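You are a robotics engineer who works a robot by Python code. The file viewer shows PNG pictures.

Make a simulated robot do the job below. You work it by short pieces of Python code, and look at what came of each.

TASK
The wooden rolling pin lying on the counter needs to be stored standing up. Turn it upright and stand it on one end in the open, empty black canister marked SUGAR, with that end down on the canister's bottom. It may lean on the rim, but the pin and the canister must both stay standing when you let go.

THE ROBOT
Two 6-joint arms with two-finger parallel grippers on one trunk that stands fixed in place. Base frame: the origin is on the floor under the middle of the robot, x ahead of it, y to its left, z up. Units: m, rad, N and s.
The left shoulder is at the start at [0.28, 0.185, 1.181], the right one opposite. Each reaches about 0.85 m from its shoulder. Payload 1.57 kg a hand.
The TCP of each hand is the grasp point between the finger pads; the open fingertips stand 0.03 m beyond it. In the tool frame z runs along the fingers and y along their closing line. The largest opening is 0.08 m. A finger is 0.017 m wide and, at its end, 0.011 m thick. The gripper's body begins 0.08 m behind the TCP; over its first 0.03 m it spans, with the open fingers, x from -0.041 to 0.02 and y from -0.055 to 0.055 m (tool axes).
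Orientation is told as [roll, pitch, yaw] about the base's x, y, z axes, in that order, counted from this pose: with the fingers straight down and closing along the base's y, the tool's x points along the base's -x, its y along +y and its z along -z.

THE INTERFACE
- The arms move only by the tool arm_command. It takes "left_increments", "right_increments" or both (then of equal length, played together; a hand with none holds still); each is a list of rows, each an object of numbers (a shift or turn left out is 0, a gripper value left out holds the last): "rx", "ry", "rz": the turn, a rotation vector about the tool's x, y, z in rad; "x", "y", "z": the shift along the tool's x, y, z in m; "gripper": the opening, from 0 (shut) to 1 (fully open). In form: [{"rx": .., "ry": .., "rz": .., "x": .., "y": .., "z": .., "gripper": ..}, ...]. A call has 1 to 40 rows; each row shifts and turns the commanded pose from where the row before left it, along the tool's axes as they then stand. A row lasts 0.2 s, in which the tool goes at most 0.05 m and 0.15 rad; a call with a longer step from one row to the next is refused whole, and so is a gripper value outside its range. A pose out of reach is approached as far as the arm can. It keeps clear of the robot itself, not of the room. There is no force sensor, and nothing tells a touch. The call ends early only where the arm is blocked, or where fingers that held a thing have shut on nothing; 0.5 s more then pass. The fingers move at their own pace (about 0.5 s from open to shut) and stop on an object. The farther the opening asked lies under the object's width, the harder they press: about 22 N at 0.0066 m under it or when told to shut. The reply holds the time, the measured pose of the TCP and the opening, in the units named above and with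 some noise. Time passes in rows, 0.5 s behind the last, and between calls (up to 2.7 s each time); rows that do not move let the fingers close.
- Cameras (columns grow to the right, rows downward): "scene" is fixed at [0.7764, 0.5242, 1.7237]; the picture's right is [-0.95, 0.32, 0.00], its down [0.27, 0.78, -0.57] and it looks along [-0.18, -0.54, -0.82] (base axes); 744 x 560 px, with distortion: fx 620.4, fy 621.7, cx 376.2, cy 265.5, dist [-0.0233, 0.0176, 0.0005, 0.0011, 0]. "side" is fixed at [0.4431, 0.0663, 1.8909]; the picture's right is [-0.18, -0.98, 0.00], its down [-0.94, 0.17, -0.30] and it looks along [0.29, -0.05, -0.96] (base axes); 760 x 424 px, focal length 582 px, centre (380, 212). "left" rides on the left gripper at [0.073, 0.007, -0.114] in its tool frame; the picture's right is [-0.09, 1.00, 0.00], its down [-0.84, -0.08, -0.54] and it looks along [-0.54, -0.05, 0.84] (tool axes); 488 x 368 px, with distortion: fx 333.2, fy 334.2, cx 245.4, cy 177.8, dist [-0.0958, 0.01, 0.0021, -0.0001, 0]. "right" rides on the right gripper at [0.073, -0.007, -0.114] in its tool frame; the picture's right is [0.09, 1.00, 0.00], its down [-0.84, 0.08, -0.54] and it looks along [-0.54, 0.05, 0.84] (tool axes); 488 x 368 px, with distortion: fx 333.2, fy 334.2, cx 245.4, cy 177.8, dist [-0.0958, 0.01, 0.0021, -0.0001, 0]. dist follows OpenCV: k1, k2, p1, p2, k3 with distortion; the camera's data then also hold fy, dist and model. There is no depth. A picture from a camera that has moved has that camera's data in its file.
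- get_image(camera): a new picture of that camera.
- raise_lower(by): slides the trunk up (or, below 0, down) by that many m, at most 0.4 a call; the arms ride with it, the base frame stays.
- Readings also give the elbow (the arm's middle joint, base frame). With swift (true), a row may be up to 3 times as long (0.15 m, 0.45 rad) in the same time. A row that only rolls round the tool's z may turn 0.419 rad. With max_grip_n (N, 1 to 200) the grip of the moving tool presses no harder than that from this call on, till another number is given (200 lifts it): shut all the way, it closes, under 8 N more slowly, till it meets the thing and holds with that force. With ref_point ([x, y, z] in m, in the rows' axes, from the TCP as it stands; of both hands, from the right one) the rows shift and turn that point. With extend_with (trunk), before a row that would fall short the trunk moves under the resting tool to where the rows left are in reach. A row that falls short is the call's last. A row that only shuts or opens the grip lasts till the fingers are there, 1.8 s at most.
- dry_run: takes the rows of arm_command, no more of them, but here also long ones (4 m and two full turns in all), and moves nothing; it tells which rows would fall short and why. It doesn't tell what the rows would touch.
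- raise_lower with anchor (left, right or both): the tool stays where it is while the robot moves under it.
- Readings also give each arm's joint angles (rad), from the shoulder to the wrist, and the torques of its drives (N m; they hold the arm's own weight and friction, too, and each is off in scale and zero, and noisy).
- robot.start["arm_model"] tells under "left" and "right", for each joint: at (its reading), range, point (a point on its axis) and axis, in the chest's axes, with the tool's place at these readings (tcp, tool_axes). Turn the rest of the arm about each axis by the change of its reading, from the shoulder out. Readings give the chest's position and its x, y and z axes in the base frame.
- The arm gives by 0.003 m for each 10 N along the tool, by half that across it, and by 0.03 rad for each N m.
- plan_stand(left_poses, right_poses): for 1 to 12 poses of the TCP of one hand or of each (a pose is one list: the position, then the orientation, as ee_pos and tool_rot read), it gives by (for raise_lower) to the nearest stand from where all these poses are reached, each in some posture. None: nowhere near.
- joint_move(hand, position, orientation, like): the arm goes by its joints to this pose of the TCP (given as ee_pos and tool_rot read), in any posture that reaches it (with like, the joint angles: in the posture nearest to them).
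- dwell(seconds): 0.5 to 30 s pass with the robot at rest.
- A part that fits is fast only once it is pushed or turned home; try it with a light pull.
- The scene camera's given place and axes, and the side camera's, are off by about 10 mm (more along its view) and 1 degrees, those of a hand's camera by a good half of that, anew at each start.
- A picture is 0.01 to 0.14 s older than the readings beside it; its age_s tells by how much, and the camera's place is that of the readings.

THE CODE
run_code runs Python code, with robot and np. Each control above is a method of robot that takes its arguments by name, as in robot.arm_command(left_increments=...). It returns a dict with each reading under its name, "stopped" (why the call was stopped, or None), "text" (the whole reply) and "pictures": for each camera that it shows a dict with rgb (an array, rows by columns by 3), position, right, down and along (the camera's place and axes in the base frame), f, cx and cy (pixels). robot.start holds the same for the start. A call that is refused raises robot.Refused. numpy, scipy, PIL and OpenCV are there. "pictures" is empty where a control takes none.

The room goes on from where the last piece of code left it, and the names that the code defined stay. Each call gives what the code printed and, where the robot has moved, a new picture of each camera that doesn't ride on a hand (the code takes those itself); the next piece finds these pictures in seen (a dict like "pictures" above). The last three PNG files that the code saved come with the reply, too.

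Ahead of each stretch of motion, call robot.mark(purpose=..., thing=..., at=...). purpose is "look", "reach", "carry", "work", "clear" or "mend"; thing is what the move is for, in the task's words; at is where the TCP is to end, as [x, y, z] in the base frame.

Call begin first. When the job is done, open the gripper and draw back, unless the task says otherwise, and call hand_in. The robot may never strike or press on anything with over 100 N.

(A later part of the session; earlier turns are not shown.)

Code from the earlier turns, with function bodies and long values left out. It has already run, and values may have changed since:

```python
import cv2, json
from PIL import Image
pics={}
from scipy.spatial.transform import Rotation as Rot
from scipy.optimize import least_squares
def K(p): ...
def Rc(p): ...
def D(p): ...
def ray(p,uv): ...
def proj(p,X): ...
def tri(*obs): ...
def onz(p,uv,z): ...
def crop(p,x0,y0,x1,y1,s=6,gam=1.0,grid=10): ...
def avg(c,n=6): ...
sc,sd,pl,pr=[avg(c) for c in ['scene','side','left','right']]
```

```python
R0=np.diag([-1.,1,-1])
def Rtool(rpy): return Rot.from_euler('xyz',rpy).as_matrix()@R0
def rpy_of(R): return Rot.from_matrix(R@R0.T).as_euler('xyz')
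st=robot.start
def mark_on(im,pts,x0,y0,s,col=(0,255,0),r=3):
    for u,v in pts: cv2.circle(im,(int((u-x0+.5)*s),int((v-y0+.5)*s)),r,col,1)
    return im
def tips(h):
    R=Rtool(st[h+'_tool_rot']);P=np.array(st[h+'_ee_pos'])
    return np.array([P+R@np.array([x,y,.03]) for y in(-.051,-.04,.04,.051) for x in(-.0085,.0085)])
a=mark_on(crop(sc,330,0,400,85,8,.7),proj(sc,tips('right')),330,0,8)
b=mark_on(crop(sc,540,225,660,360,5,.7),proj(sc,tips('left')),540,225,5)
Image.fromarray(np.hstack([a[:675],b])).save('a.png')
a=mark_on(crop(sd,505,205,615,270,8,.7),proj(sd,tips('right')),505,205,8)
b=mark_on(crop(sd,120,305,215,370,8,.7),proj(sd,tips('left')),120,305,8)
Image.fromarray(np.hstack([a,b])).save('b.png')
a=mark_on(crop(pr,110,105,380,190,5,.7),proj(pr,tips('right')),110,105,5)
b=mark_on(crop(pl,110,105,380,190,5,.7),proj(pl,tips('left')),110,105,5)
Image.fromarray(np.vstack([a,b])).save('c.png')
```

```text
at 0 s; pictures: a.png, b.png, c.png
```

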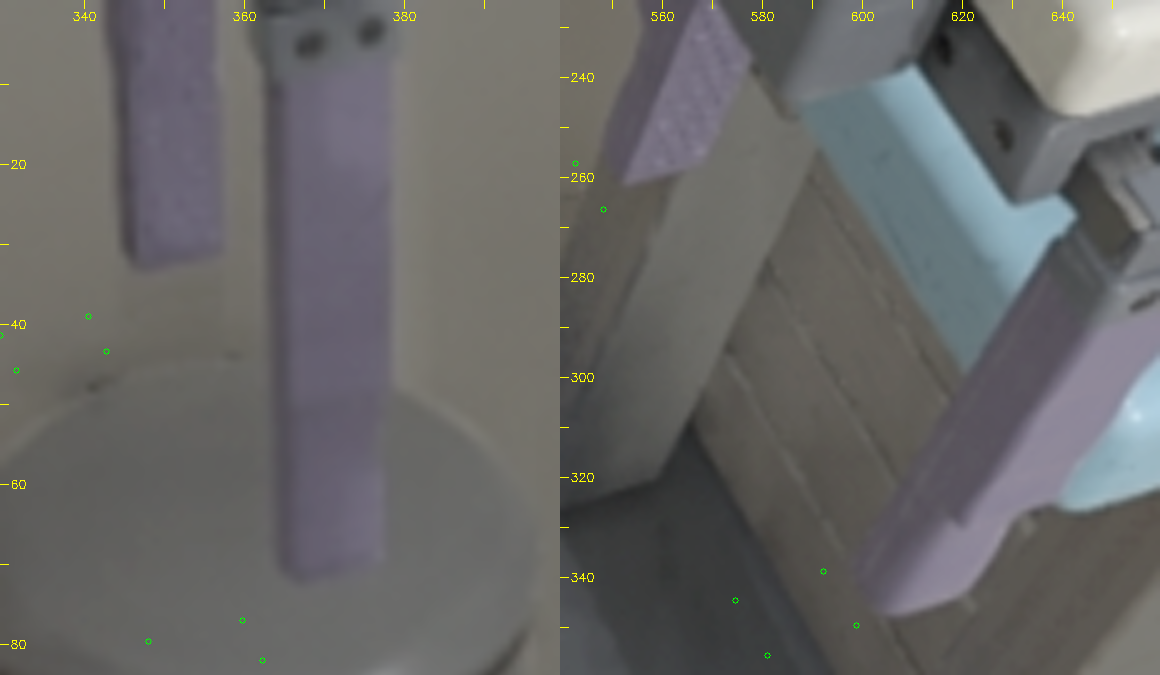

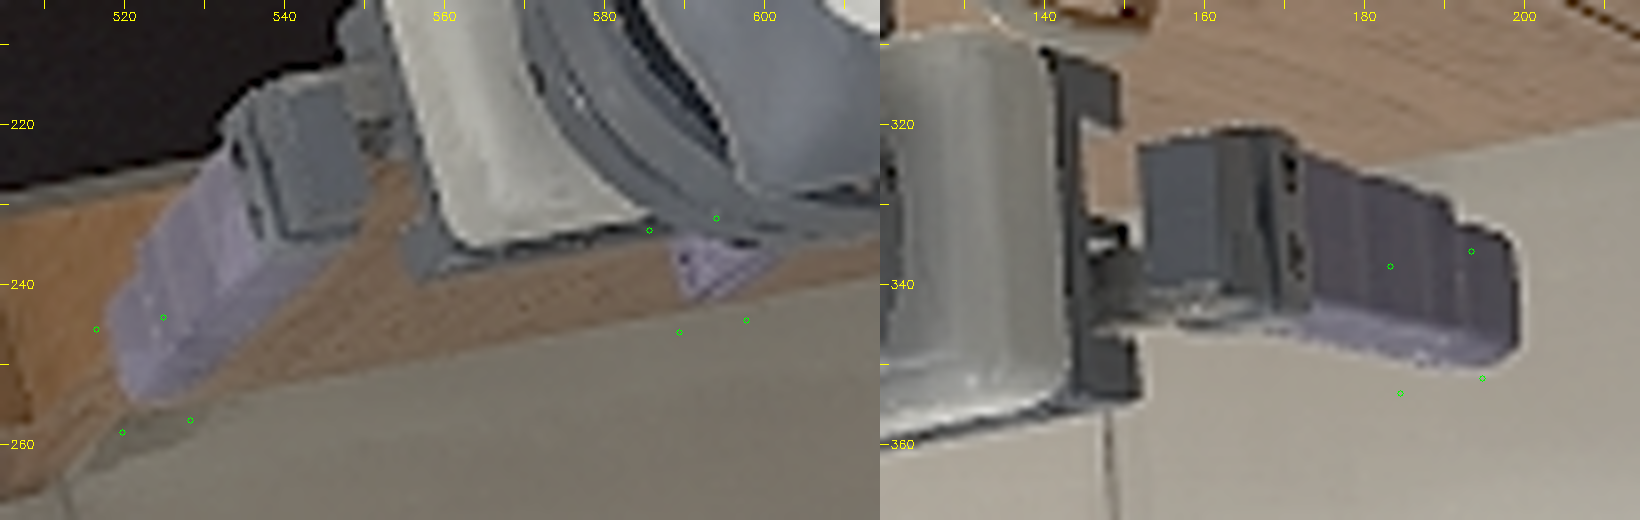

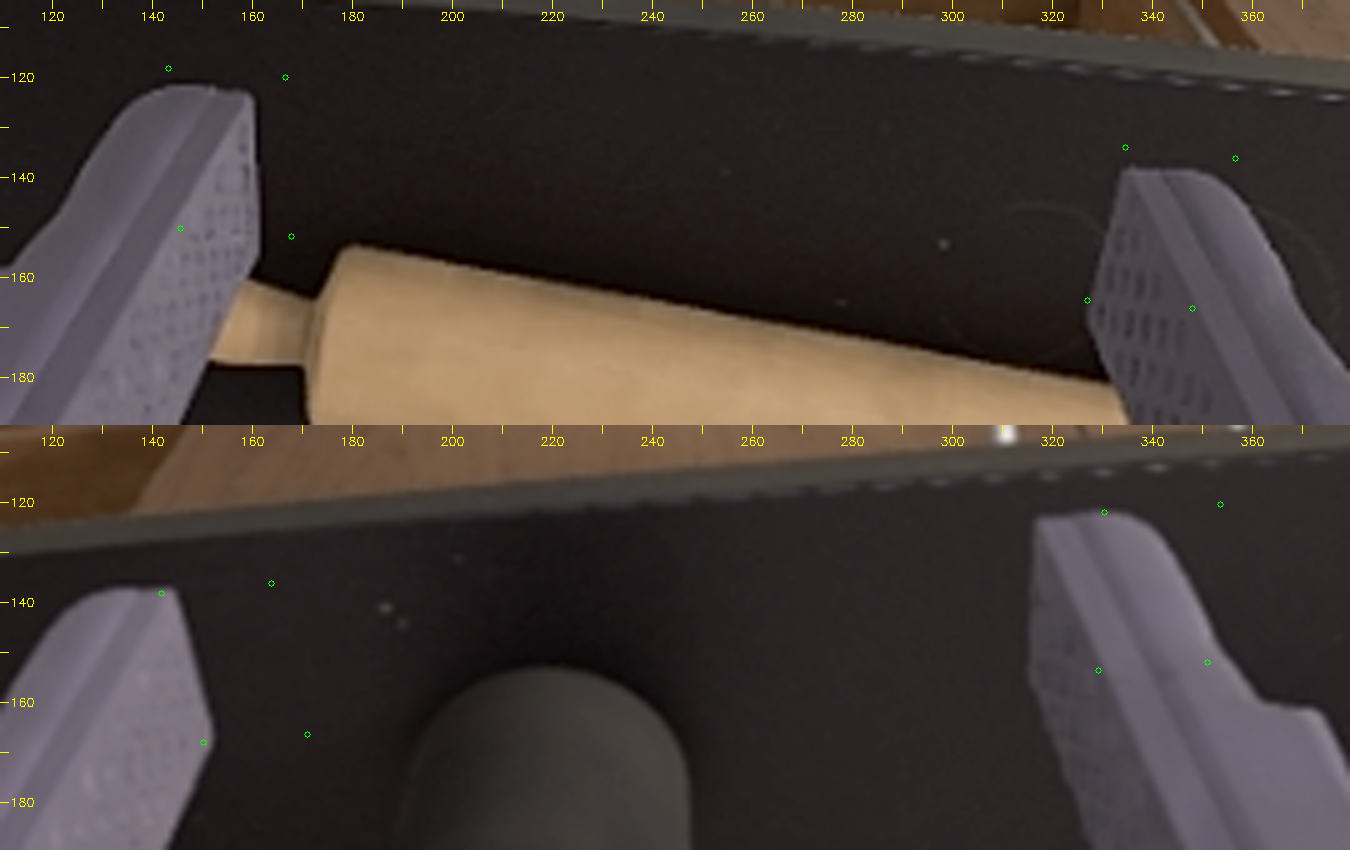

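```python
from scipy.ndimage import map_coordinates
def corr(p,e):
    q=dict(p);R=Rc(p);q['position']=np.array(p['position'])+R.T@e[:3]
    R2=Rot.from_rotvec(e[3:]).as_matrix()@R
    q['right'],q['down'],q['along']=R2;return q
def rimpts(p,c,a,b,w=5,n=48):
    g=p['rgb'].astype(float).mean(2)
    E=((c[0],c[1]),(2*a,2*b),0)
    for ww in (w,2.5,1.5):
        out=[];(cx,cy),(A,B),ang=E;ang=np.radians(ang);M=np.array([[np.cos(ang),-np.sin(ang)],[np.sin(ang),np.cos(ang)]])
        for t in np.linspace(0,2*np.pi,n,endpoint=False):
            v=M@np.array([A/2*np.cos(t),B/2*np.sin(t)]);L=np.linalg.norm(v);u=v/L
            s=np.arange(-ww,ww,.1)+L
            f=lambda s:map_coordinates(g,[cy+s*u[1],cx+s*u[0]],order=3)
            r=f(s)-np.maximum(f(s+1.7),f(s-1.7))
            k=np.argmax(r);out.append([cx+s[k]*u[0],cy+s[k]*u[1]])
        out=np.array(out,np.float32);E=cv2.fitEllipse(out)
    return out
views={'sc':(sc,0),'sd':(sd,1),'pl':(pl,2),'pr':(pr,3)}
rims={'can':{'sc':rimpts(sc,(299,427),44,43),'sd':rimpts(sd,(238.7,190),32,30),'pl':rimpts(pl,(214.3,222.5),33.4,25.5)},
 'pea':{'sc':rimpts(sc,(153.5,376.5),52,47,w=8),'sd':rimpts(sd,(323.5,100.5),38.5,34.5),'pl':rimpts(pl,(152.5,267),34,23)},
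 'bowl':{'sc':rimpts(sc,(105,262),58,47,w=10),'sd':rimpts(sd,(429,57.5),47,41.5),'pr':rimpts(pr,(257.5,302.5),49,31)}}
cpts=[{'sc':(179.8,206.2),'sd':(508,115.8),'pr':(185.5,224.2)},
{'sc':(289.1,259.1),'sd':(438,207.8),'pr':(298.2,153.3)},
{'sc':(250.3,361.5),'sd':(342,173.7)},
{'sc':(355.1,409.7),'sd':(287.5,250),'pl':(186.6,141.1)},
{'sc':(352.1,414),'sd':(284.5,247),'pl':(190,144.4)},
{'sc':(190,161),'sd':(564.8,122.8)},
{'sc':(207,185.3),'sd':(531.8,137.8),'pr':(165.5,198)},
{'sc':(283.3,131.8),'pr':(96.8,98.5)}]
fpts=[{'sd':(475.3,14.5),'sc':(45.7,237.8),'pr':(193,312.3)},{'sd':(505,9.3),'sc':(44.5,211),'pr':(164,309.8)},
{'sd':(507.8,19.5),'sc':(59.5,207.7),'pr':(163.5,302.5)},{'sd':(478.2,24.8),'sc':(60.3,234.5),'pr':(192.7,305)}]
tipobs=[('pr','right',1,-1,(159.7,123.3)),('pr','right',-1,-1,(161.3,156)),('pr','right',1,1,(334.5,138)),('pr','right',-1,1,(327,168.5)),
('pl','left',1,-1,(144.5,137.3)),('pl','left',-1,-1,(152.3,167.5)),('pl','left',1,1,(316.7,123)),('pl','left',-1,1,(315.3,155.5)),
('sc','left',-1,-1,(552.3,261.5)),('sc','left',1,-1,(568.5,256.5)),('sc','right',-1,-1,(346.8,33.3)),('sc','right',1,-1,(357.3,31.3)),('sd','right',1,-1,(590.3,242))]
def circres(q,uv,c):
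    n=cv2.undistortPoints(np.array(uv,float)[:,None],K(q),D(q))[:,0]
    d=np.c_[n,np.ones(len(n))]@Rc(q);t=(c[2]-q['position'][2])/d[:,2]
    X=q['position']+d*t[:,None]
    return (np.hypot(X[:,0]-c[0],X[:,1]-c[1])-c[3])/t*q['f']
def unpack(x):
    e=x[:24].reshape(4,6);zc=x[24];tp=x[25:28];i=28
    C=x[i:i+2*len(cpts)].reshape(-1,2);i+=2*len(cpts)
    F=x[i:i+3*len(fpts)].reshape(-1,3);i+=3*len(fpts)
    return e,zc,tp,C,F,x[i:].reshape(-1,4)
def res(x):
    e,zc,tp,C,F,Rm=unpack(x);Q={k:corr(p,e[i]) for k,(p,i) in views.items()};r=[]
    sg=np.array([[.007,.007,.012,.012,.012,.012]]*2+[[.004,.004,.006,.007,.007,.007]]*2)
    r+=list((e/sg).ravel());r+=list((tp-[.0085,.04,.03])/[.0005,.0005,.002])
    for o,c in zip(cpts,C):
        for k,uv in o.items(): r+=list((proj(Q[k],[*c,zc])[0]-uv)/.4)
    for o,c in zip(fpts,F):
        for k,uv in o.items(): r+=list((proj(Q[k],c)[0]-uv)/.7)
    for k,h,sx,sy,uv in tipobs:
        X=np.array(st[h+'_ee_pos'])+Rtool(st[h+'_tool_rot'])@(tp*[sx,sy,1])
        r+=list((proj(Q[k],X)[0]-uv)/1.0)
    for o,c in zip(rims.values(),Rm):
        for k,uv in o.items():
            v=circres(Q[k],uv,c)/1.0; r+=list(np.sign(v)*np.sqrt(np.log1p(v*v)))
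    return np.array(r)
def solve():
    x0=np.r_[np.zeros(24),.89,.0085,.04,.03,np.ravel([tri(*[(views[k][0],uv) for k,uv in o.items()])[0][:2] for o in cpts]),
      np.ravel([tri(*[(views[k][0],uv) for k,uv in o.items()])[0] for o in fpts]),.783,.237,1.0,.053,.955,.076,.93,.07,1,-.127,.95,.085]
    S=least_squares(res,x0,x_scale=.01);return S
S=solve();e,zc,tp,C,F,Rm=unpack(S.x)
np.set_printoptions(precision=4,suppress=True,linewidth=150)
sig=np.sqrt(np.diag(np.linalg.inv(S.jac.T@S.jac)))
print(S.cost,len(S.fun));print(e);print(zc,sig[24],tp);print(Rm,sig[-12:]);print(C);print(S.fun[:120].round(1))
Q={k:corr(p,e[i]) for k,(p,i) in views.items()}
def circ(c,z,r,n=40): t=np.linspace(0,2*np.pi,n,endpoint=False);return np.c_[c[0]+r*np.cos(t),c[1]+r*np.sin(t),np.full(n,z)]
can=Rm[0];P=np.r_[circ(can,can[2],can[3]),circ(can,zc,can[3])]
a=mark_on(crop(sc,235,365,375,510,5,0.55),proj(Q['sc'],P),235,365,5)
b=mark_on(crop(sd,190,125,305,270,5,0.55),proj(Q['sd'],P),190,125,5)
c=mark_on(crop(pl,165,125,270,270,5,0.55),proj(Q['pl'],P),165,125,5)
Image.fromarray(np.hstack([a,b,c])).save('a.png')
```

```text
51.59407771631673 551
[[-0.0097  0.0041  0.0096  0.0085  0.0111  0.0069]
 [-0.0006 -0.0011 -0.0059  0.0041  0.0026 -0.0069]
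 [ 0.007  -0.0017  0.002   0.0083 -0.0063  0.0031]
 [ 0.0028 -0.0009  0.0034 -0.0047  0.0072  0.0018]]
0.8635108900998703 0.0024984666925440715 [0.0084 0.0405 0.0289]
[[ 0.7944  0.2412  0.9977  0.0519]
 [ 0.9697  0.0804  0.9221  0.0711]
 [ 1.0136 -0.1284  0.9378  0.0869]] [0.0012 0.0008 0.0022 0.0002 0.0017 0.0011 0.0026 0.0003 0.0016 0.0014 0.0025 0.0003]
[[ 0.9007 -0.2675]
 [ 0.7421 -0.0938]
 [ 0.8419  0.0709]
 [ 0.714   0.1927]
 [ 0.7204  0.1975]
 [ 0.8665 -0.3724]
 [ 0.8466 -0.3009]
 [ 0.6807 -0.3934]]
[-1.4  0.6  0.8  0.7  0.9  0.6 -0.1 -0.2 -0.5  0.3  0.2 -0.6  1.8 -0.4  0.3  1.2 -0.9  0.4  0.7 -0.2  0.6 -0.7  1.   0.3 -0.1  1.  -0.5 -0.1  0.4
  0.2  0.3 -0.2  0.1 -0.3 -0.1  0.5 -0.1  0.6 -0.2  0.1 -0.1 -0.1 -0.2  0.4 -0.3 -0.1 -0.3  0.2  0.4 -0.3 -0.1 -0.3 -0.  -0.1 -0.4  0.5  0.4  0.3
 -0.5 -0.5  1.   0.1  0.7 -0.6 -0.   0.5 -0.6  0.2  0.5  0.1 -0.2  0.1 -0.   0.2 -0.1 -0.1  0.   0.2  0.2 -0.3  0.3 -0.1  0.3 -0.1  0.1 -0.2  0.2
  0.1 -0.5  0.1 -0.1  0.3 -0.3  0.1  0.   0.  -0.3  0.2  0.  -0.1  0.4 -0.   0.1  0.4  0.1 -0.5  0.4  0.  -0.4  0.1  0.1  0.6  0.3 -0.7  0.3  0.1
  0.   0.5  0.5  0.2]
at 0 s; pictures: a.png
```

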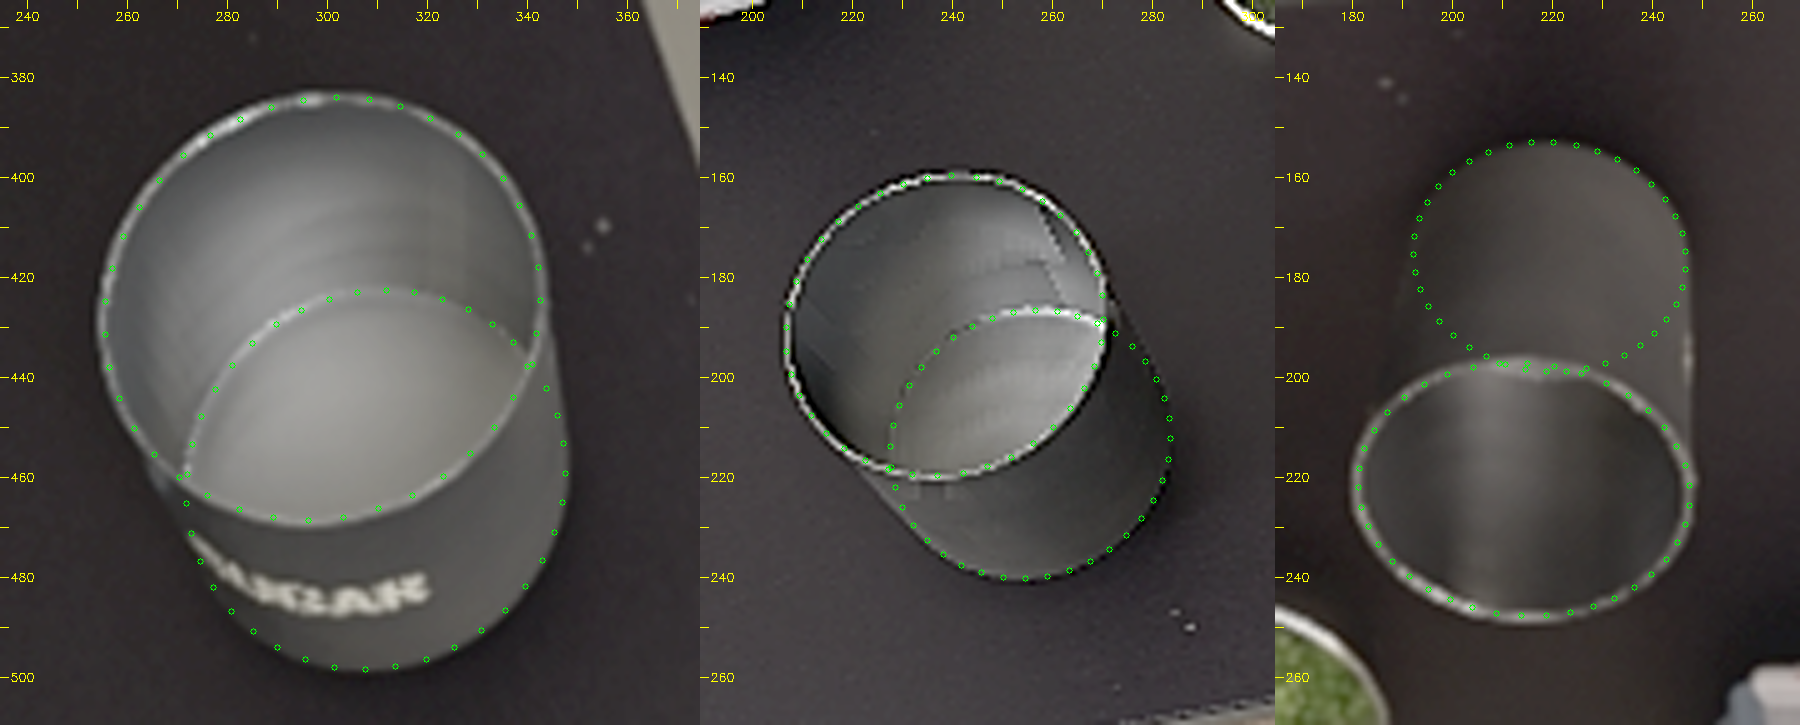

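```python
g=sd['rgb'][...,0].astype(float)
rows=[]
for u in range(350,578):
    col=g[145:200,u].copy()
    if u>560: col[32:]=0
    ys=np.arange(0,54,.1);f=np.interp(ys,np.arange(55),col);k=np.where(f>75)[0]
    if len(k): rows.append((u,145+ys[k[0]],145+ys[k[-1]]))
rows=np.array(rows)
zp=zc+.028
T=np.array([onz(Q['sd'],(u,a),zp) for u,a,b in rows]);B=np.array([onz(Q['sd'],(u,b),zp) for u,a,b in rows])
M=(T+B)/2;m=(rows[:,0]>400)&(rows[:,0]<530)
co=np.polyfit(M[m,1],M[m,0],1);print(co)
ax=np.array([co[0],1,0]);ax/=np.linalg.norm(ax);c0=np.array([co[1],0,zp])
def ldist(q,uv,c,ax):
    o,d=ray(q,uv);n=np.cross(d,ax);n/=np.linalg.norm(n);
    A=np.c_[d,-ax];ts=np.linalg.lstsq(A,c-o,rcond=None)[0];return (o-c)@n,ts[1]
for u,a,b in rows[::5]: print(u,np.round(ldist(Q['sd'],(u,a),c0,ax),4),np.round(ldist(Q['sd'],(u,b),c0,ax),4))
print(tri((Q['sc'],(262.5,341.5)),(Q['sd'],(349.3,180))),onz(Q['sd'],(349,180),zp),onz(Q['sd'],(577.3,166.5),zp))
for uv in [(200,157),(200,195),(320,178.5),(320,215.5)]: print(ldist(Q['pr'],uv,c0,ax))
for uv in [(229.5,190),(263.3,190),(237,280),(275,280)]: print(ldist(Q['sc'],uv,c0,ax))
```

```text
[0.1187 0.8086]
350.0 [0.0087 0.0582] [-0.0082  0.0593]
355.0 [0.0132 0.0487] [-0.0122  0.0504]
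360.0 [0.013  0.0396] [-0.0132  0.0413]
365.0 [0.0132 0.0304] [-0.0132  0.0321]
370.0 [0.0124 0.0212] [-0.0136  0.0229]
375.0 [0.0129 0.012 ] [-0.0138  0.0137]
380.0 [0.0112 0.0029] [-0.0126  0.0044]
385.0 [ 0.0099 -0.0062] [-0.0106 -0.0049]
390.0 [ 0.0119 -0.0155] [-0.0102 -0.0142]
395.0 [ 0.0278 -0.0257] [-0.0284 -0.0222]
400.0 [ 0.0281 -0.0349] [-0.0283 -0.0315]
405.0 [ 0.0277 -0.0441] [-0.0283 -0.0407]
410.0 [ 0.0281 -0.0533] [-0.0281 -0.0499]
415.0 [ 0.0279 -0.0625] [-0.0282 -0.0591]
420.0 [ 0.0278 -0.0717] [-0.0284 -0.0684]
425.0 [ 0.0275 -0.0809] [-0.0279 -0.0776]
430.0 [ 0.028  -0.0901] [-0.0281 -0.0869]
435.0 [ 0.028  -0.0993] [-0.0285 -0.0961]
440.0 [ 0.0274 -0.1085] [-0.0287 -0.1053]
445.0 [ 0.0274 -0.1177] [-0.028  -0.1146]
450.0 [ 0.0279 -0.127 ] [-0.0284 -0.1238]
455.0 [ 0.0277 -0.1362] [-0.0286 -0.133 ]
460.0 [ 0.0275 -0.1454] [-0.0279 -0.1423]
465.0 [ 0.028  -0.1546] [-0.0283 -0.1516]
470.0 [ 0.0278 -0.1639] [-0.0283 -0.1608]
475.0 [ 0.0278 -0.1731] [-0.0284 -0.1701]
480.0 [ 0.0281 -0.1823] [-0.0282 -0.1793]
485.0 [ 0.0277 -0.1915] [-0.0286 -0.1886]
490.0 [ 0.0279 -0.2008] [-0.0281 -0.1979]
495.0 [ 0.0278 -0.21  ] [-0.0283 -0.2071]
500.0 [ 0.0278 -0.2193] [-0.0283 -0.2164]
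505.0 [ 0.0274 -0.2285] [-0.028  -0.2257]
510.0 [ 0.0281 -0.2378] [-0.028  -0.2349]
515.0 [ 0.0279 -0.247 ] [-0.0283 -0.2442]
520.0 [ 0.0275 -0.2562] [-0.0279 -0.2535]
525.0 [ 0.0273 -0.2655] [-0.0281 -0.2628]
530.0 [ 0.0279 -0.2748] [-0.0285 -0.272 ]
535.0 [ 0.0198 -0.2837] [-0.0249 -0.2815]
540.0 [ 0.0097 -0.2926] [-0.0091 -0.2917]
545.0 [ 0.0116 -0.302 ] [-0.0117 -0.3009]
550.0 [ 0.0129 -0.3113] [-0.0132 -0.3101]
555.0 [ 0.0123 -0.3206] [-0.0582 -0.3164]
560.0 [ 0.013  -0.3299] [-0.0588 -0.3256]
565.0 [ 0.013  -0.3391] [-0.014  -0.3379]
570.0 [ 0.0121 -0.3484] [-0.013  -0.3473]
575.0 [ 0.008  -0.3575] [-0.0093 -0.3568]
(array([0.8162, 0.0596, 0.8918]), [0.0, 0.0]) [0.8164 0.0601 0.8915] [ 0.7649 -0.3586  0.8915]
(np.float64(-0.02851970559050598), np.float64(-0.24689285341253725))
(np.float64(0.027343363715383998), np.float64(-0.2368000622775905))
(np.float64(-0.029817448173523532), np.float64(-0.058842089211157925))
(np.float64(0.026909653387993372), np.float64(-0.04844553846128713))
(np.float64(0.028819282100793753), np.float64(-0.24569604169576964))
(np.float64(-0.02925676520795323), np.float64(-0.23897086187474276))
(np.float64(0.02949027279466743), np.float64(-0.05434695299802953))
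(np.float64(-0.02935699705635284), np.float64(-0.04636069582298837))
at 0 s; pictures: none, as the robot has not moved
```

```python
from scipy.spatial.transform import Slerp
am=st['arm_model']['right'];chest=np.array(st['chest position'])
def fk(q):
    R=np.eye(3);t=np.zeros(3);pts=[]
    for i in range(7):
        a=np.array(am['axis'][i]);p=np.array(am['point'][i]);pts.append(R@p+t+chest)
        Ri=Rot.from_rotvec(a*(q[i]-am['at'][i])).as_matrix()
        t=t+R@(p-Ri@p);R=R@Ri
    return R@np.array(am['tcp'])+t+chest,R@np.array(am['tool_axes']).T,np.array(pts)
idx=[0,1,3,4,5,6]
def ik(P,R,q0):
    def f(x):
        q=np.zeros(7);q[idx]=x;p,r,_=fk(q);return np.r_[p-P,.2*Rot.from_matrix(r@R.T).as_rotvec()]
    s=least_squares(f,np.array(q0)[idx]);q=np.zeros(7);q[idx]=s.x;return q,np.linalg.norm(s.fun)
def rv(v): return Rot.from_rotvec(v).as_matrix()
Z=np.array([0,0,1.])
pc=c0+ax*(-.1505);print(pc)
side_ax=np.cross(ax,Z)  # about +X
P0=np.array(st['right_ee_pos']);Rs=Rtool(st['right_tool_rot'])
for sgn in (1,-1):
  for al,az in ((10,83),(10,70),(20,75)):
    Rg=rv(-side_ax*np.radians(al))@np.c_[sgn*ax,np.cross(-Z,sgn*ax),-Z]
    Pg=pc-Rg[:,2]*.01
    yaw=rv(Z*(np.radians(az)-np.arctan2(ax[1],ax[0])));u=yaw@ax
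    Ru=yaw@rv(side_ax*np.radians(88))@Rg;Rf=yaw@rv(side_ax*np.radians(80))@Rg
    W=[(P0,Rs),(Pg-.1*Rg[:,2],Rg),(Pg,Rg),(Pg+.1*Z,Rg),(np.r_[can[:2],1.24],Ru),(np.r_[can[:2],1.075]+.025*u,Rf),(np.r_[can[:2],1.075]+.025*u-.15*Rf[:,2],Rf)]
    q=np.array(st['right_joint angles']);print(sgn,al,az)
    for (pa,ra),(pb,rb) in zip(W,W[1:]):
        sl=Slerp([0,1],Rot.from_matrix([ra,rb]));m5=9
        for t in np.linspace(0,1,9)[1:]:
            q,er=ik(pa+(pb-pa)*t,sl(t).as_matrix(),q);m5=min(m5,abs(q[5]))
        print('  ',q.round(2),round(er,4),round(m5,2))
```

```text
[ 0.7909 -0.1495  0.8915]
1 10 83
   [-0.18  0.86  0.    1.36 -0.2   0.98  1.99] 0.0 0.88
   [-0.15  1.04  0.    1.38 -0.24  0.79  2.01] 0.0 0.79
   [-0.15  0.84  0.    1.39 -0.2   0.97  1.96] 0.0 0.81
   [-0.4   0.78  0.    1.28  1.62  1.01  1.13] 0.0 0.97
   [-0.46  1.05  0.    1.22  1.66  0.91  0.94] 0.0 0.91
   [-0.21  0.79  0.    1.59  1.55  1.09  0.83] 0.0 0.93
1 10 70
   [-0.18  0.86  0.    1.36 -0.2   0.98  1.99] 0.0 0.88
   [-0.15  1.04  0.    1.38 -0.24  0.79  2.01] 0.0 0.79
   [-0.15  0.84  0.    1.39 -0.2   0.97  1.96] 0.0 0.81
   [-0.46  0.66  0.    1.5   1.89  0.79  0.94] 0.0 0.76
   [-0.51  0.97  0.    1.42  2.    0.74  0.73] 0.0 0.74
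   [-0.29  0.64  0.    1.9   1.91  0.93  0.6 ] 0.0 0.77
1 20 75
   [-0.28  0.94  0.    1.24 -0.36  1.12  2.15] 0.0 0.88
   [-0.22  1.09  0.    1.3  -0.42  0.92  2.19] 0.0 0.92
   [-0.22  0.9   0.    1.32 -0.38  1.08  2.11] 0.0 0.93
   [-0.46  0.68  0.    1.33  1.45  0.78  1.33] 0.0 0.78
   [-0.51  0.96  0.    1.29  1.55  0.67  1.12] 0.0 0.67
   [-0.3   0.61  0.    1.69  1.49  0.82  1.03] 0.0 0.69
-1 10 83
   [-0.18  0.86  0.    1.36 -0.2   0.98 -1.16] 0.0 0.97
   [-0.15  1.04  0.    1.38 -0.24  0.79 -1.13] 0.0 0.79
   [-0.15  0.84  0.    1.39 -0.2   0.97 -1.18] 0.0 0.81
   [-0.4   0.78  0.    1.28  1.62  1.01 -2.01] 0.0 0.97
   [-0.46  1.05  0.    1.22  1.66  0.91 -2.2 ] 0.0 0.91
   [-0.21  0.79  0.    1.59  1.55  1.09 -2.31] 0.0 0.93
-1 10 70
   [-0.18  0.86  0.    1.36 -0.2   0.98 -1.16] 0.0 0.97
   [-0.15  1.04  0.    1.38 -0.24  0.79 -1.13] 0.0 0.79
   [-0.15  0.84  0.    1.39 -0.2   0.97 -1.18] 0.0 0.81
   [-0.46  0.66  0.    1.5   1.89  0.79 -2.2 ] 0.0 0.76
   [-0.51  0.97  0.    1.42  2.    0.74 -2.42] 0.0 0.74
   [-0.29  0.64  0.    1.9   1.91  0.93 -2.54] 0.0 0.77
-1 20 75
   [-0.28  0.94  0.    1.24 -0.36  1.12 -0.99] 0.0 1.07
   [-0.22  1.09  0.    1.3  -0.42  0.92 -0.95] 0.0 0.92
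   [-0.22  0.9   0.    1.32 -0.38  1.08 -1.03] 0.0 0.93
   [-0.46  0.68  0.    1.33  1.45  0.78 -1.81] 0.0 0.78
   [-0.51  0.96  0.    1.29  1.55  0.67 -2.02] 0.0 0.67
   [-0.3   0.61  0.    1.69  1.49  0.82 -2.11] 0.0 0.69
at 0 s; pictures: none, as the robot has not moved
```

```python
al=np.radians(10)
Rg=rv(-side_ax*al)@np.c_[ax,np.cross(-Z,ax),-Z]
Pg=pc-Rg[:,2]*.009
def meas(n=6):
    rs=[robot.get_image(camera='right') for _ in range(n)]
    return np.mean([r['right_ee_pos'] for r in rs],0),Rot.from_matrix([Rtool(r['right_tool_rot']) for r in rs]).mean().as_matrix(),np.mean([r['right_opening'] for r in rs])
try: Pm,Rm_,_=meas()
except Exception as ex: print('no readings',ex);Pm,Rm_=P0,R0
cmd=[Pm,R0.copy()]
def mkrows(poses,grip=None):
    P,R=cmd;out=[]
    for i,(p,r) in enumerate(poses):
        d=R.T@(p-P);w=Rot.from_matrix(R.T@r).as_rotvec()
        row=dict(zip(['x','y','z','rx','ry','rz'],map(float,np.r_[d,w])))
        if grip is not None and grip[i] is not None: row['gripper']=float(grip[i])
        assert np.linalg.norm(d)<=.05 and np.linalg.norm(w)<=.15,(i,d,w)
        out.append(row);P,R=p,r
    return out
def go(poses,grip=None,**kw):
    r=robot.arm_command(right_increments=mkrows(poses,grip),**kw)
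    cmd[0],cmd[1]=poses[-1];print(r['text']);print('stopped',r['stopped'],'err',np.array(r['right_ee_pos'])-cmd[0],Rot.from_matrix(Rtool(r['right_tool_rot'])@cmd[1].T).as_rotvec());return r
def ease(t,a=.25):
    t=np.clip(t,0,1);v=1/(1-a)
    return v*t*t/(2*a) if t<a else (1-v*(1-t)**2/(2*a) if t>1-a else v*(t-a/2))
def bez(C,t):
    C=[np.array(c,float) for c in C]
    while len(C)>1: C=[a+(b-a)*t for a,b in zip(C,C[1:])]
    return C[0]
def sl(Ra,Rb,t): return rv(Rot.from_matrix(Rb@Ra.T).as_rotvec()*t)@Ra
Ppre=Pg-.085*Rg[:,2]
n=16
poses=[(bez([cmd[0],Ppre-.13*Rg[:,2],Ppre],ease(i/n)),sl(cmd[1],Rg,ease(i/n))) for i in range(1,n+1)]
d=robot.dry_run(right_increments=mkrows(poses));print(d['text'])
robot.mark(purpose='reach',thing='wooden rolling pin',at=Pg.tolist())
r=go(poses)
pr2=avg('right');Image.fromarray(crop(pr2,0,0,488,368,3,.6,20)).save('a.png')
```

```text
no readings 'right_ee_pos'
every row is in reach
clock: 3.7
left_ee_pos: [0.5278, 0.3049, 1.2811]
left_tool_rot: [0.002, 0.0, 0.0]
left_opening: 0.08
left_joint angles: [0.45, -0.164, 0.0, 1.873, 0.0, 1.433, -0.45]
left_joint torques: [0.06, -4.69, 0.09, -5.55, -0.05, 0.0, -0.03]
left_elbow: [0.261, 0.1769, 1.509]
right_ee_pos: [0.7914, -0.1326, 0.9837]
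right_tool_rot: [0.0, -0.176, -1.689]
right_opening: 0.08
right_joint angles: [-0.175, 0.885, 0.0, 1.372, -0.209, 0.948, 1.99]
right_joint torques: [-0.03, -16.86, 0.27, -4.33, -0.21, -0.06, 0.06]
right_elbow: [0.5524, -0.1382, 1.3602]
right joints allow a turn about the tool's z of: [0.873, -4.887]
trunk travel left (down, up): [-0.776, 0.214]
chest position: [0.2801, -0.0008, 1.1815]
chest axes: [[1.0, 0.0, -0.0001], [0.0, 1.0, 0.0], [0.0001, 0.0, 1.0]]
stopped None err [-0.0014  0.0006 -0.0004] [-0.0015  0.0002 -0.0001]
at 4 s; pictures: scene, side, a.png
```

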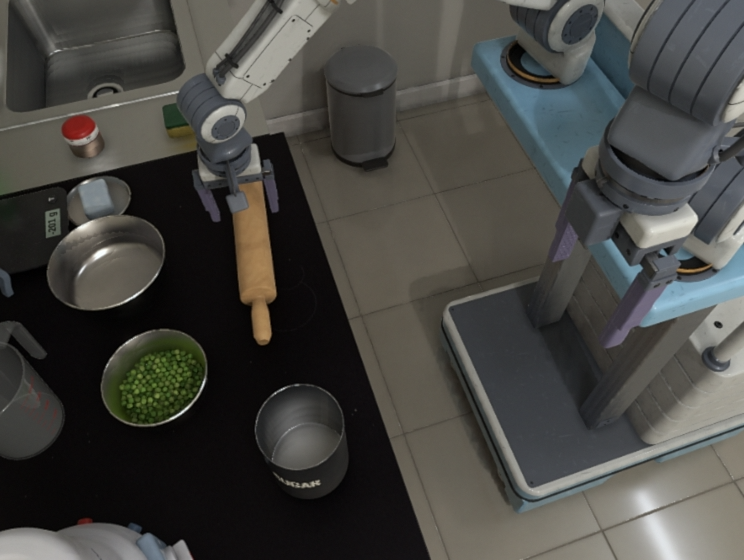

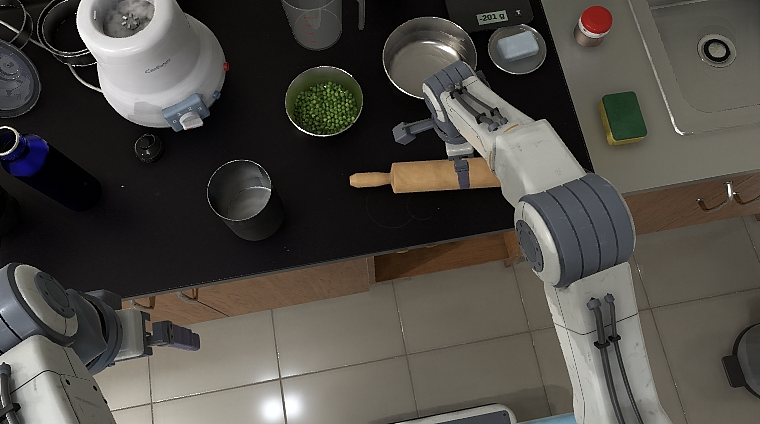

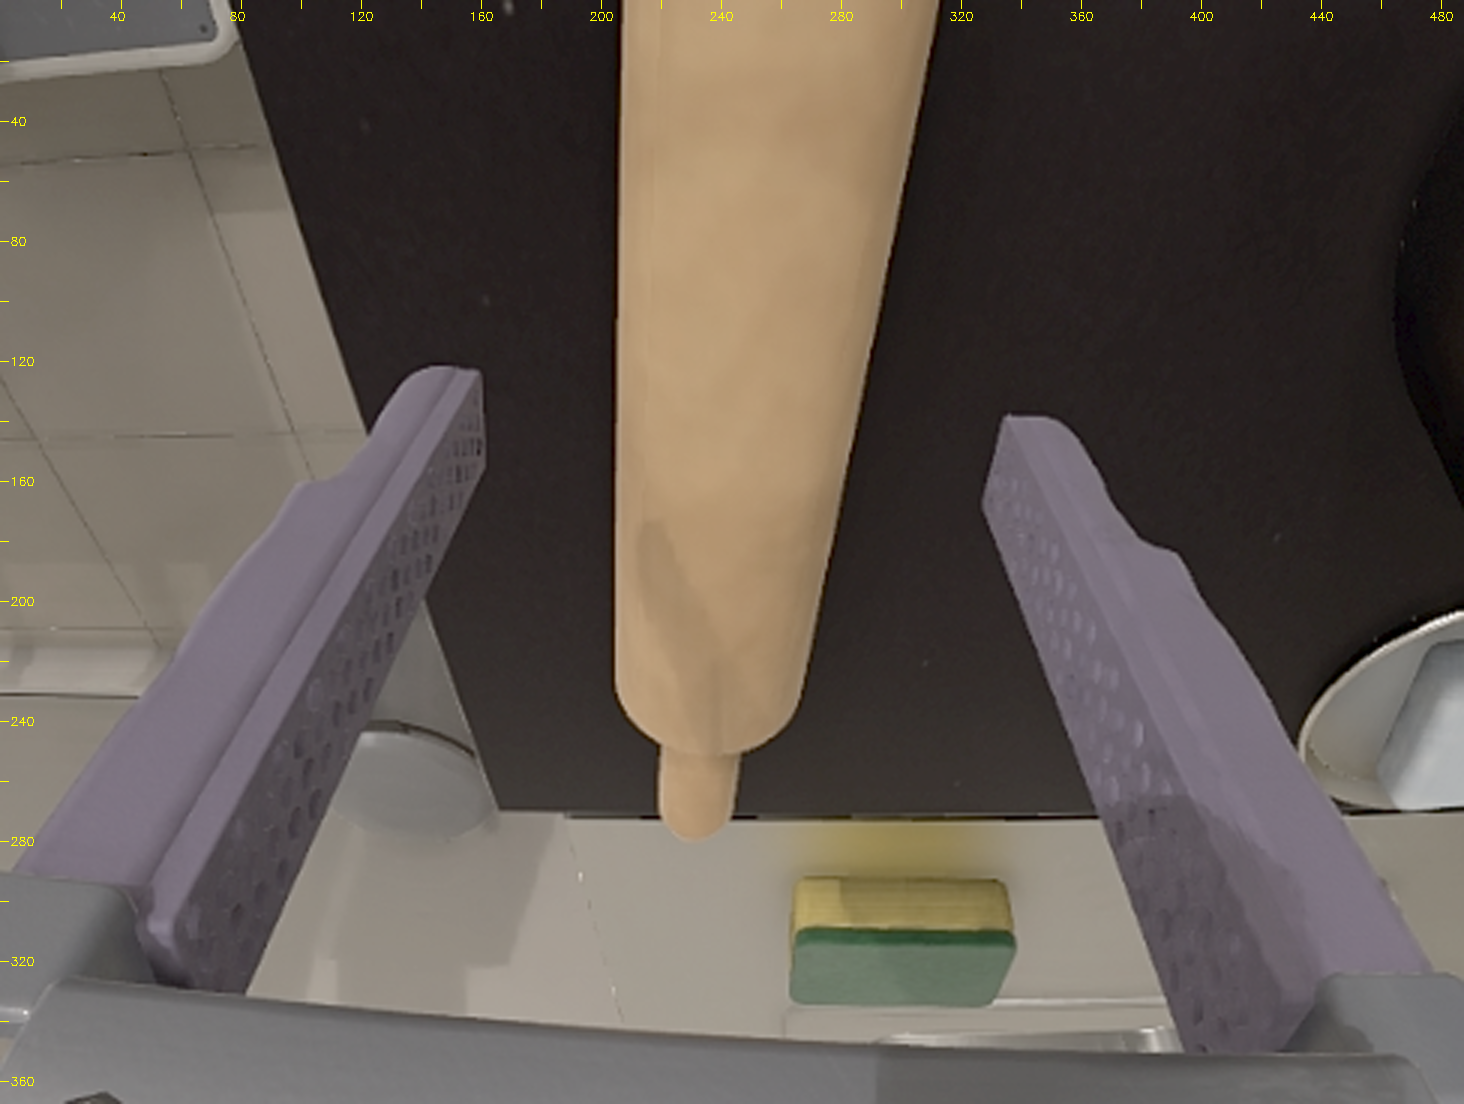

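```python
q2=corr(pr2,e[3]);print(proj(q2,np.c_[C,np.full(len(C),zc)])[[1,6,7]])
views['pr2']=(pr2,3)
cpts[1]['pr2']=(169,1.7);cpts[6]['pr2']=(308,220.3);cpts[7]['pr2']=(165.6,269.3)
S=solve();e,zc,tp,C,F,Rm=unpack(S.x);can=Rm[0]
sig=np.sqrt(np.diag(np.linalg.inv(S.jac.T@S.jac)))
print(S.cost,zc,sig[24],can);Q={k:corr(p,e[i]) for k,(p,i) in views.items()}
zp=zc+.028
ta,tb=onz(Q['sd'],(349,180),zp),onz(Q['sd'],(577.5,166.5),zp);print(ta,tb,(ta+tb)/2,np.linalg.norm(ta-tb))
T=np.array([onz(Q['sd'],(u,a),zp) for u,a,b in rows]);B=np.array([onz(Q['sd'],(u,b),zp) for u,a,b in rows]);M=(T+B)/2
co=np.polyfit(M[m,1],M[m,0],1);print(co)
yc=(ta[1]+tb[1])/2;pc2=np.array([np.polyval(co,yc),yc,zp]);HL=np.linalg.norm(ta-tb)/2;print(pc2,HL)
prof=[(0,.028),(.06,.028),(.128,.028),(.1325,.024),(.140,.0098),(.16,.013),(.19,.0132),(.2,.0122),(HL,.007)]
def pinpts(c,a,n=16):
    u=np.cross(a,[1,0,0]);u/=np.linalg.norm(u);v=np.cross(a,u)
    return np.array([c+sg*s*a+r*(np.cos(t)*u+np.sin(t)*v) for sg in(1,-1) for s,r in prof for t in np.linspace(0,2*np.pi,n,endpoint=False)])
pp=pinpts(pc2,ax,24);pp=pp[(pp-pc2)@ax<.07]
Image.fromarray(mark_on(crop(pr2,140,0,360,300,4,.6,20),proj(Q['pr2'],pp),140,0,4,(0,0,255),2)).save('a.png')
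```

```text
[[160.7389  -1.9462]
 [305.0942 220.6919]
 [160.2819 270.6198]]
59.884679862037984 0.8586702301207937 0.002005274976521193 [0.7966 0.2408 0.9952 0.0523]
[0.8196 0.0584 0.8867] [ 0.7672 -0.3643  0.8867] [ 0.7934 -0.153   0.8867] 0.4259780456597716
[0.1195 0.812 ]
[ 0.7937 -0.153   0.8867] 0.2129890228298858
at 4 s; pictures: a.png
```

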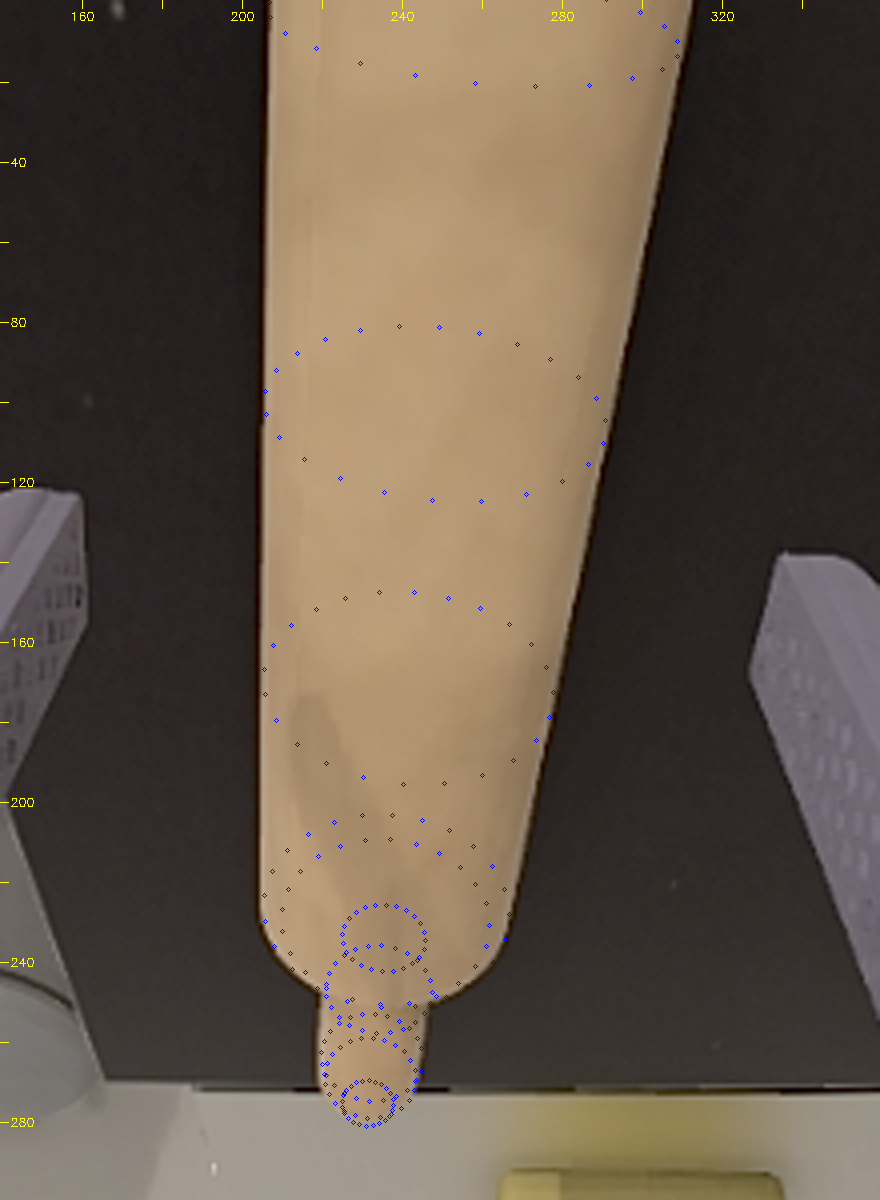

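```python
pc=pc2+[0,0.0005,.0008];HL=.212
Pg=pc-Rg[:,2]*.008+[.001,-.0004,0]
n=6
robot.mark(purpose='reach',thing='wooden rolling pin',at=Pg.tolist())
poses=[(bez([cmd[0],Pg],ease(i/n,.35)),Rg) for i in range(1,n+1)]+[(Pg,Rg)]
r=go(poses,[None]*n+[0.0]);rg=r
pr3=avg('right');sc3=avg('scene')
Image.fromarray(crop(pr3,0,0,488,368,2,.6,20)).save('a.png')
Image.fromarray(crop(sc3,170,110,330,360,4,.6,10)).save('b.png')
```

```text
clock: 6.2
left_ee_pos: [0.5278, 0.3049, 1.2811]
left_tool_rot: [0.002, 0.0, 0.0]
left_opening: 0.08
left_joint angles: [0.45, -0.164, 0.0, 1.873, 0.0, 1.433, -0.45]
left_joint torques: [0.1, -4.87, 0.07, -5.57, -0.05, 0.03, -0.02]
left_elbow: [0.261, 0.1769, 1.509]
right_ee_pos: [0.7944, -0.1505, 0.8953]
right_tool_rot: [0.0, -0.178, -1.689]
right_opening: 0.0551
right_joint angles: [-0.14, 1.061, 0.0, 1.356, -0.244, 0.785, 2.005]
right_joint torques: [-0.15, -17.7, 0.33, -4.25, -0.14, -0.03, 0.05]
right_elbow: [0.5809, -0.1432, 1.3105]
right joints allow a turn about the tool's z of: [0.873, -4.887]
trunk travel left (down, up): [-0.776, 0.214]
chest position: [0.2801, -0.0008, 1.1815]
chest axes: [[1.0, 0.0, -0.0001], [0.0, 1.0, 0.0], [0.0001, 0.0, 1.0]]
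stopped None err [-0.0005  0.001  -0.    ] [-0.0034  0.0004 -0.0001]
at 6 s; pictures: scene, side, a.png, b.png
```

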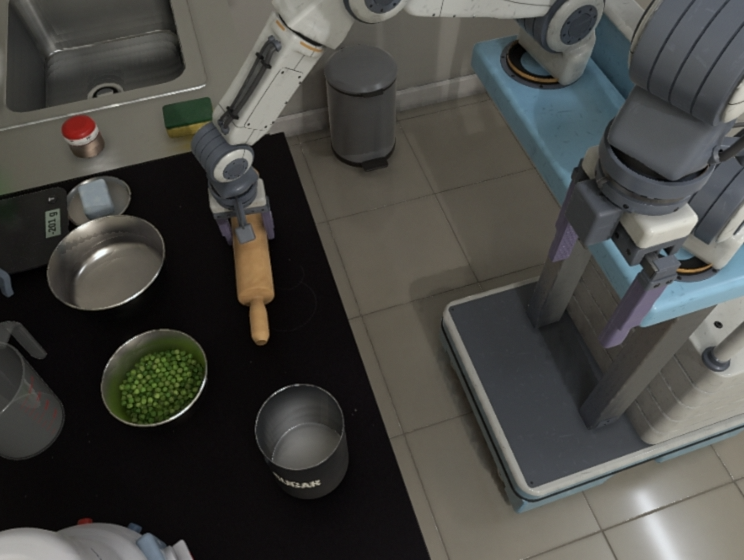

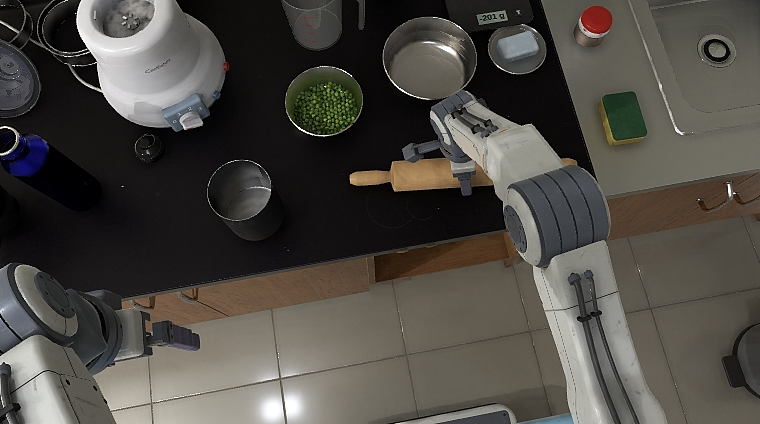

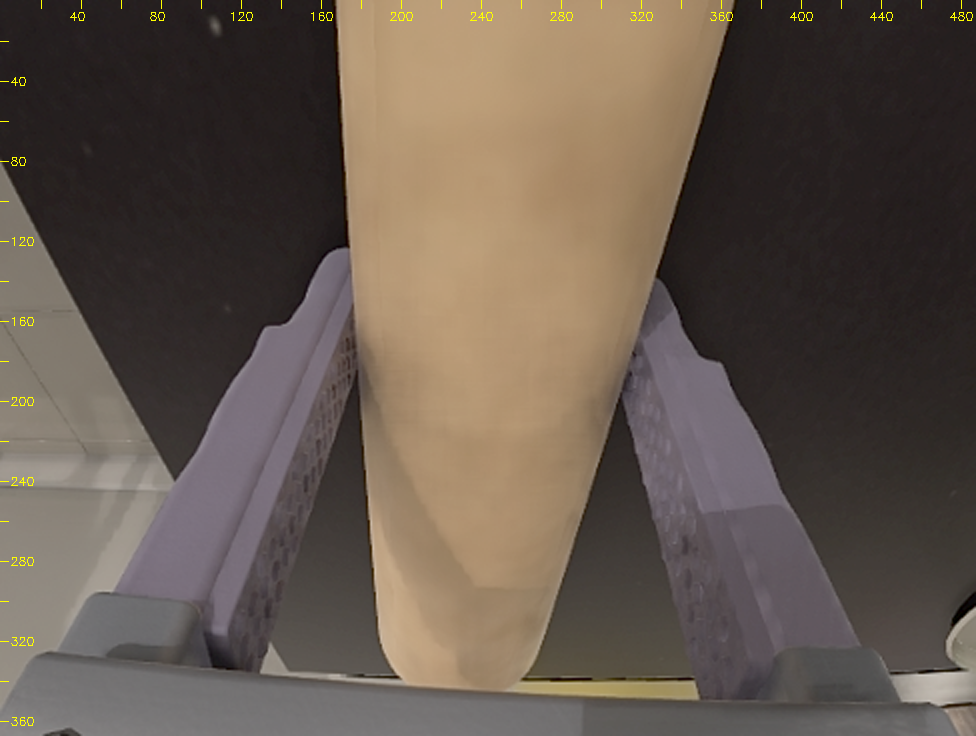

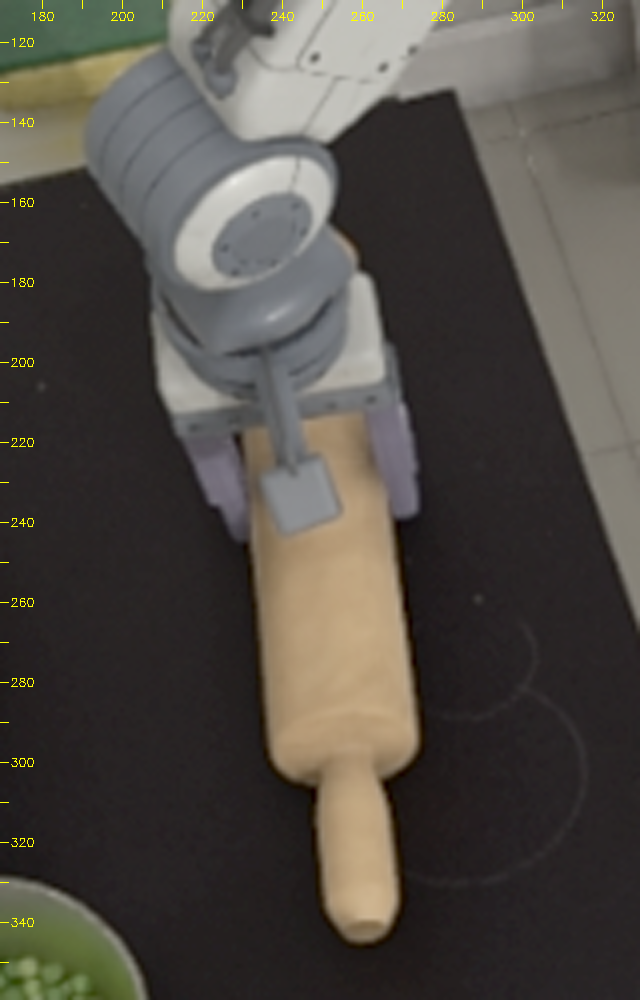

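```python
Pm=np.array(rg['right_ee_pos']);Rm_=Rtool(rg['right_tool_rot'])
c_t=Rm_.T@(pc-Pm);c_t[1]=0;a_t=Rm_.T@ax;a_t[1]=0;print(c_t,a_t)
def pose_tip(tip,lean):
    R=rv(side_ax*np.radians(90-lean))@Rg
    return tip-R@(c_t-HL*a_t),R
Pu,Ru=pose_tip(np.r_[can[:2],can[2]+.025],3)
n=24;poses=[]
for i in range(1,n+1):
    t=ease(i/n,.25);p=bez([cmd[0],cmd[0]+[0,0,.27],Pu+[-.008,-.07,.13],Pu],t)
    s=ease((t-.04)/.86,.2);R=sl(Rg,Ru,s);poses.append((p,R))
    print(i,p,p+R@(c_t-HL*a_t),round(s*87))
d=robot.dry_run(right_increments=mkrows(poses));print(d['text'])
if 'every row is in reach' in d['text']:
    robot.mark(purpose='carry',thing='wooden rolling pin',at=pose_tip(np.r_[can[:2],zc+.002],9)[0].tolist())
    r=go(poses);ru=r
    pr4=avg('right');pl4=avg('left');sc4=avg('scene');sd4=avg('side')
    Pm=np.array(r['right_ee_pos']);Rm_=Rtool(r['right_tool_rot']);pp=pinpts(Pm+Rm_@c_t,Rm_@a_t)
    Image.fromarray(np.hstack([mark_on(crop(pl4,0,0,488,368,2,.6,20),proj(corr(pl4,e[2]),pp),0,0,2,(0,0,255),1),crop(pr4,0,0,488,368,2,.6,20)])).save('a.png')
    Image.fromarray(mark_on(crop(sc4,120,160,400,510,3,.6,10),proj(Q['sc'],pp),120,160,3,(0,0,255),2)).save('b.png')
    Image.fromarray(mark_on(crop(sd4,80,0,400,260,4,.6,10),proj(Q['sd'],pp),80,0,4,(0,0,255),2)).save('c.png')
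```

```text
[-0.0006  0.      0.0081] [ 0.9842  0.     -0.1771]
1 [ 0.7949 -0.1515  0.8991] [ 0.7697 -0.364   0.8905] 0
2 [ 0.7949 -0.1512  0.9103] [ 0.7697 -0.3637  0.9017] 0
3 [ 0.7949 -0.1498  0.9287] [ 0.7696 -0.3624  0.9201] 0
4 [ 0.7948 -0.1464  0.9541] [ 0.7696 -0.3588  0.9439] 0
5 [ 0.7947 -0.1393  0.9858] [ 0.7695 -0.3514  0.9694] 2
6 [ 0.7945 -0.1271  1.0232] [ 0.7695 -0.3376  0.9927] 6
7 [ 0.7942 -0.1097  1.062 ] [ 0.7698 -0.3157  1.0085] 12
8 [ 0.7939 -0.0887  1.0984] [ 0.7705 -0.2866  1.0199] 19
9 [ 0.7936 -0.0647  1.1321] [ 0.7715 -0.2515  1.0299] 26
10 [ 0.7934 -0.0382  1.163 ] [ 0.7728 -0.2112  1.0385] 33
11 [ 0.7931 -0.0098  1.1906] [ 0.7745 -0.1665  1.0458] 40
12 [0.7929 0.0197 1.2149] [ 0.7766 -0.1181  1.0518] 47
13 [0.7928 0.05   1.2354] [ 0.7789 -0.0671  1.0565] 54
14 [0.7928 0.0802 1.2519] [ 0.7816 -0.0142  1.06  ] 61
15 [0.7929 0.11   1.2643] [0.7845 0.0395 1.0622] 68
16 [0.7931 0.1385 1.2721] [0.7877 0.0932 1.0628] 75
17 [0.7935 0.1654 1.2751] [0.7907 0.1424 1.0622] 82
18 [0.794  0.1899 1.2731] [0.793  0.1812 1.0591] 85
19 [0.7947 0.2098 1.2667] [0.7944 0.2068 1.0525] 87
20 [0.7954 0.2239 1.2579] [0.7951 0.2213 1.0438] 87
21 [0.796  0.2334 1.2489] [0.7957 0.2308 1.0348] 87
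22 [0.7965 0.2393 1.2413] [0.7962 0.2367 1.0271] 87
23 [0.7968 0.2425 1.2362] [0.7965 0.2399 1.022 ] 87
24 [0.797  0.2435 1.2344] [0.7966 0.2408 1.0202] 87
every row is in reach
clock: 11.6
left_ee_pos: [0.5281, 0.305, 1.281]
left_tool_rot: [0.002, 0.0, 0.0]
left_opening: 0.08
left_joint angles: [0.45, -0.164, 0.0, 1.873, 0.0, 1.433, -0.45]
left_joint torques: [0.12, -4.84, 0.09, -5.44, -0.05, 0.02, -0.03]
left_elbow: [0.261, 0.1769, 1.509]
right_ee_pos: [0.7985, 0.2438, 1.2339]
right_tool_rot: [-0.003, 1.345, -1.691]
right_opening: 0.0551
right_joint angles: [-0.405, 0.796, 0.0, 1.246, 1.593, 1.007, 1.155]
right_joint torques: [0.09, -20.73, 0.28, -7.54, 1.69, 0.94, 0.06]
right_elbow: [0.5174, -0.0828, 1.3859]
right joints allow a turn about the tool's z of: [1.745, -4.014]
trunk travel left (down, up): [-0.776, 0.214]
chest position: [0.2803, -0.0007, 1.1815]
chest axes: [[1.0, 0.0, -0.0003], [0.0, 1.0, -0.0001], [0.0003, 0.0001, 1.0]]
stopped None err [ 0.0015  0.0003 -0.0005] [0.0012 0.0005 0.0009]
at 12 s; pictures: scene, side, a.png, b.png, c.png
```

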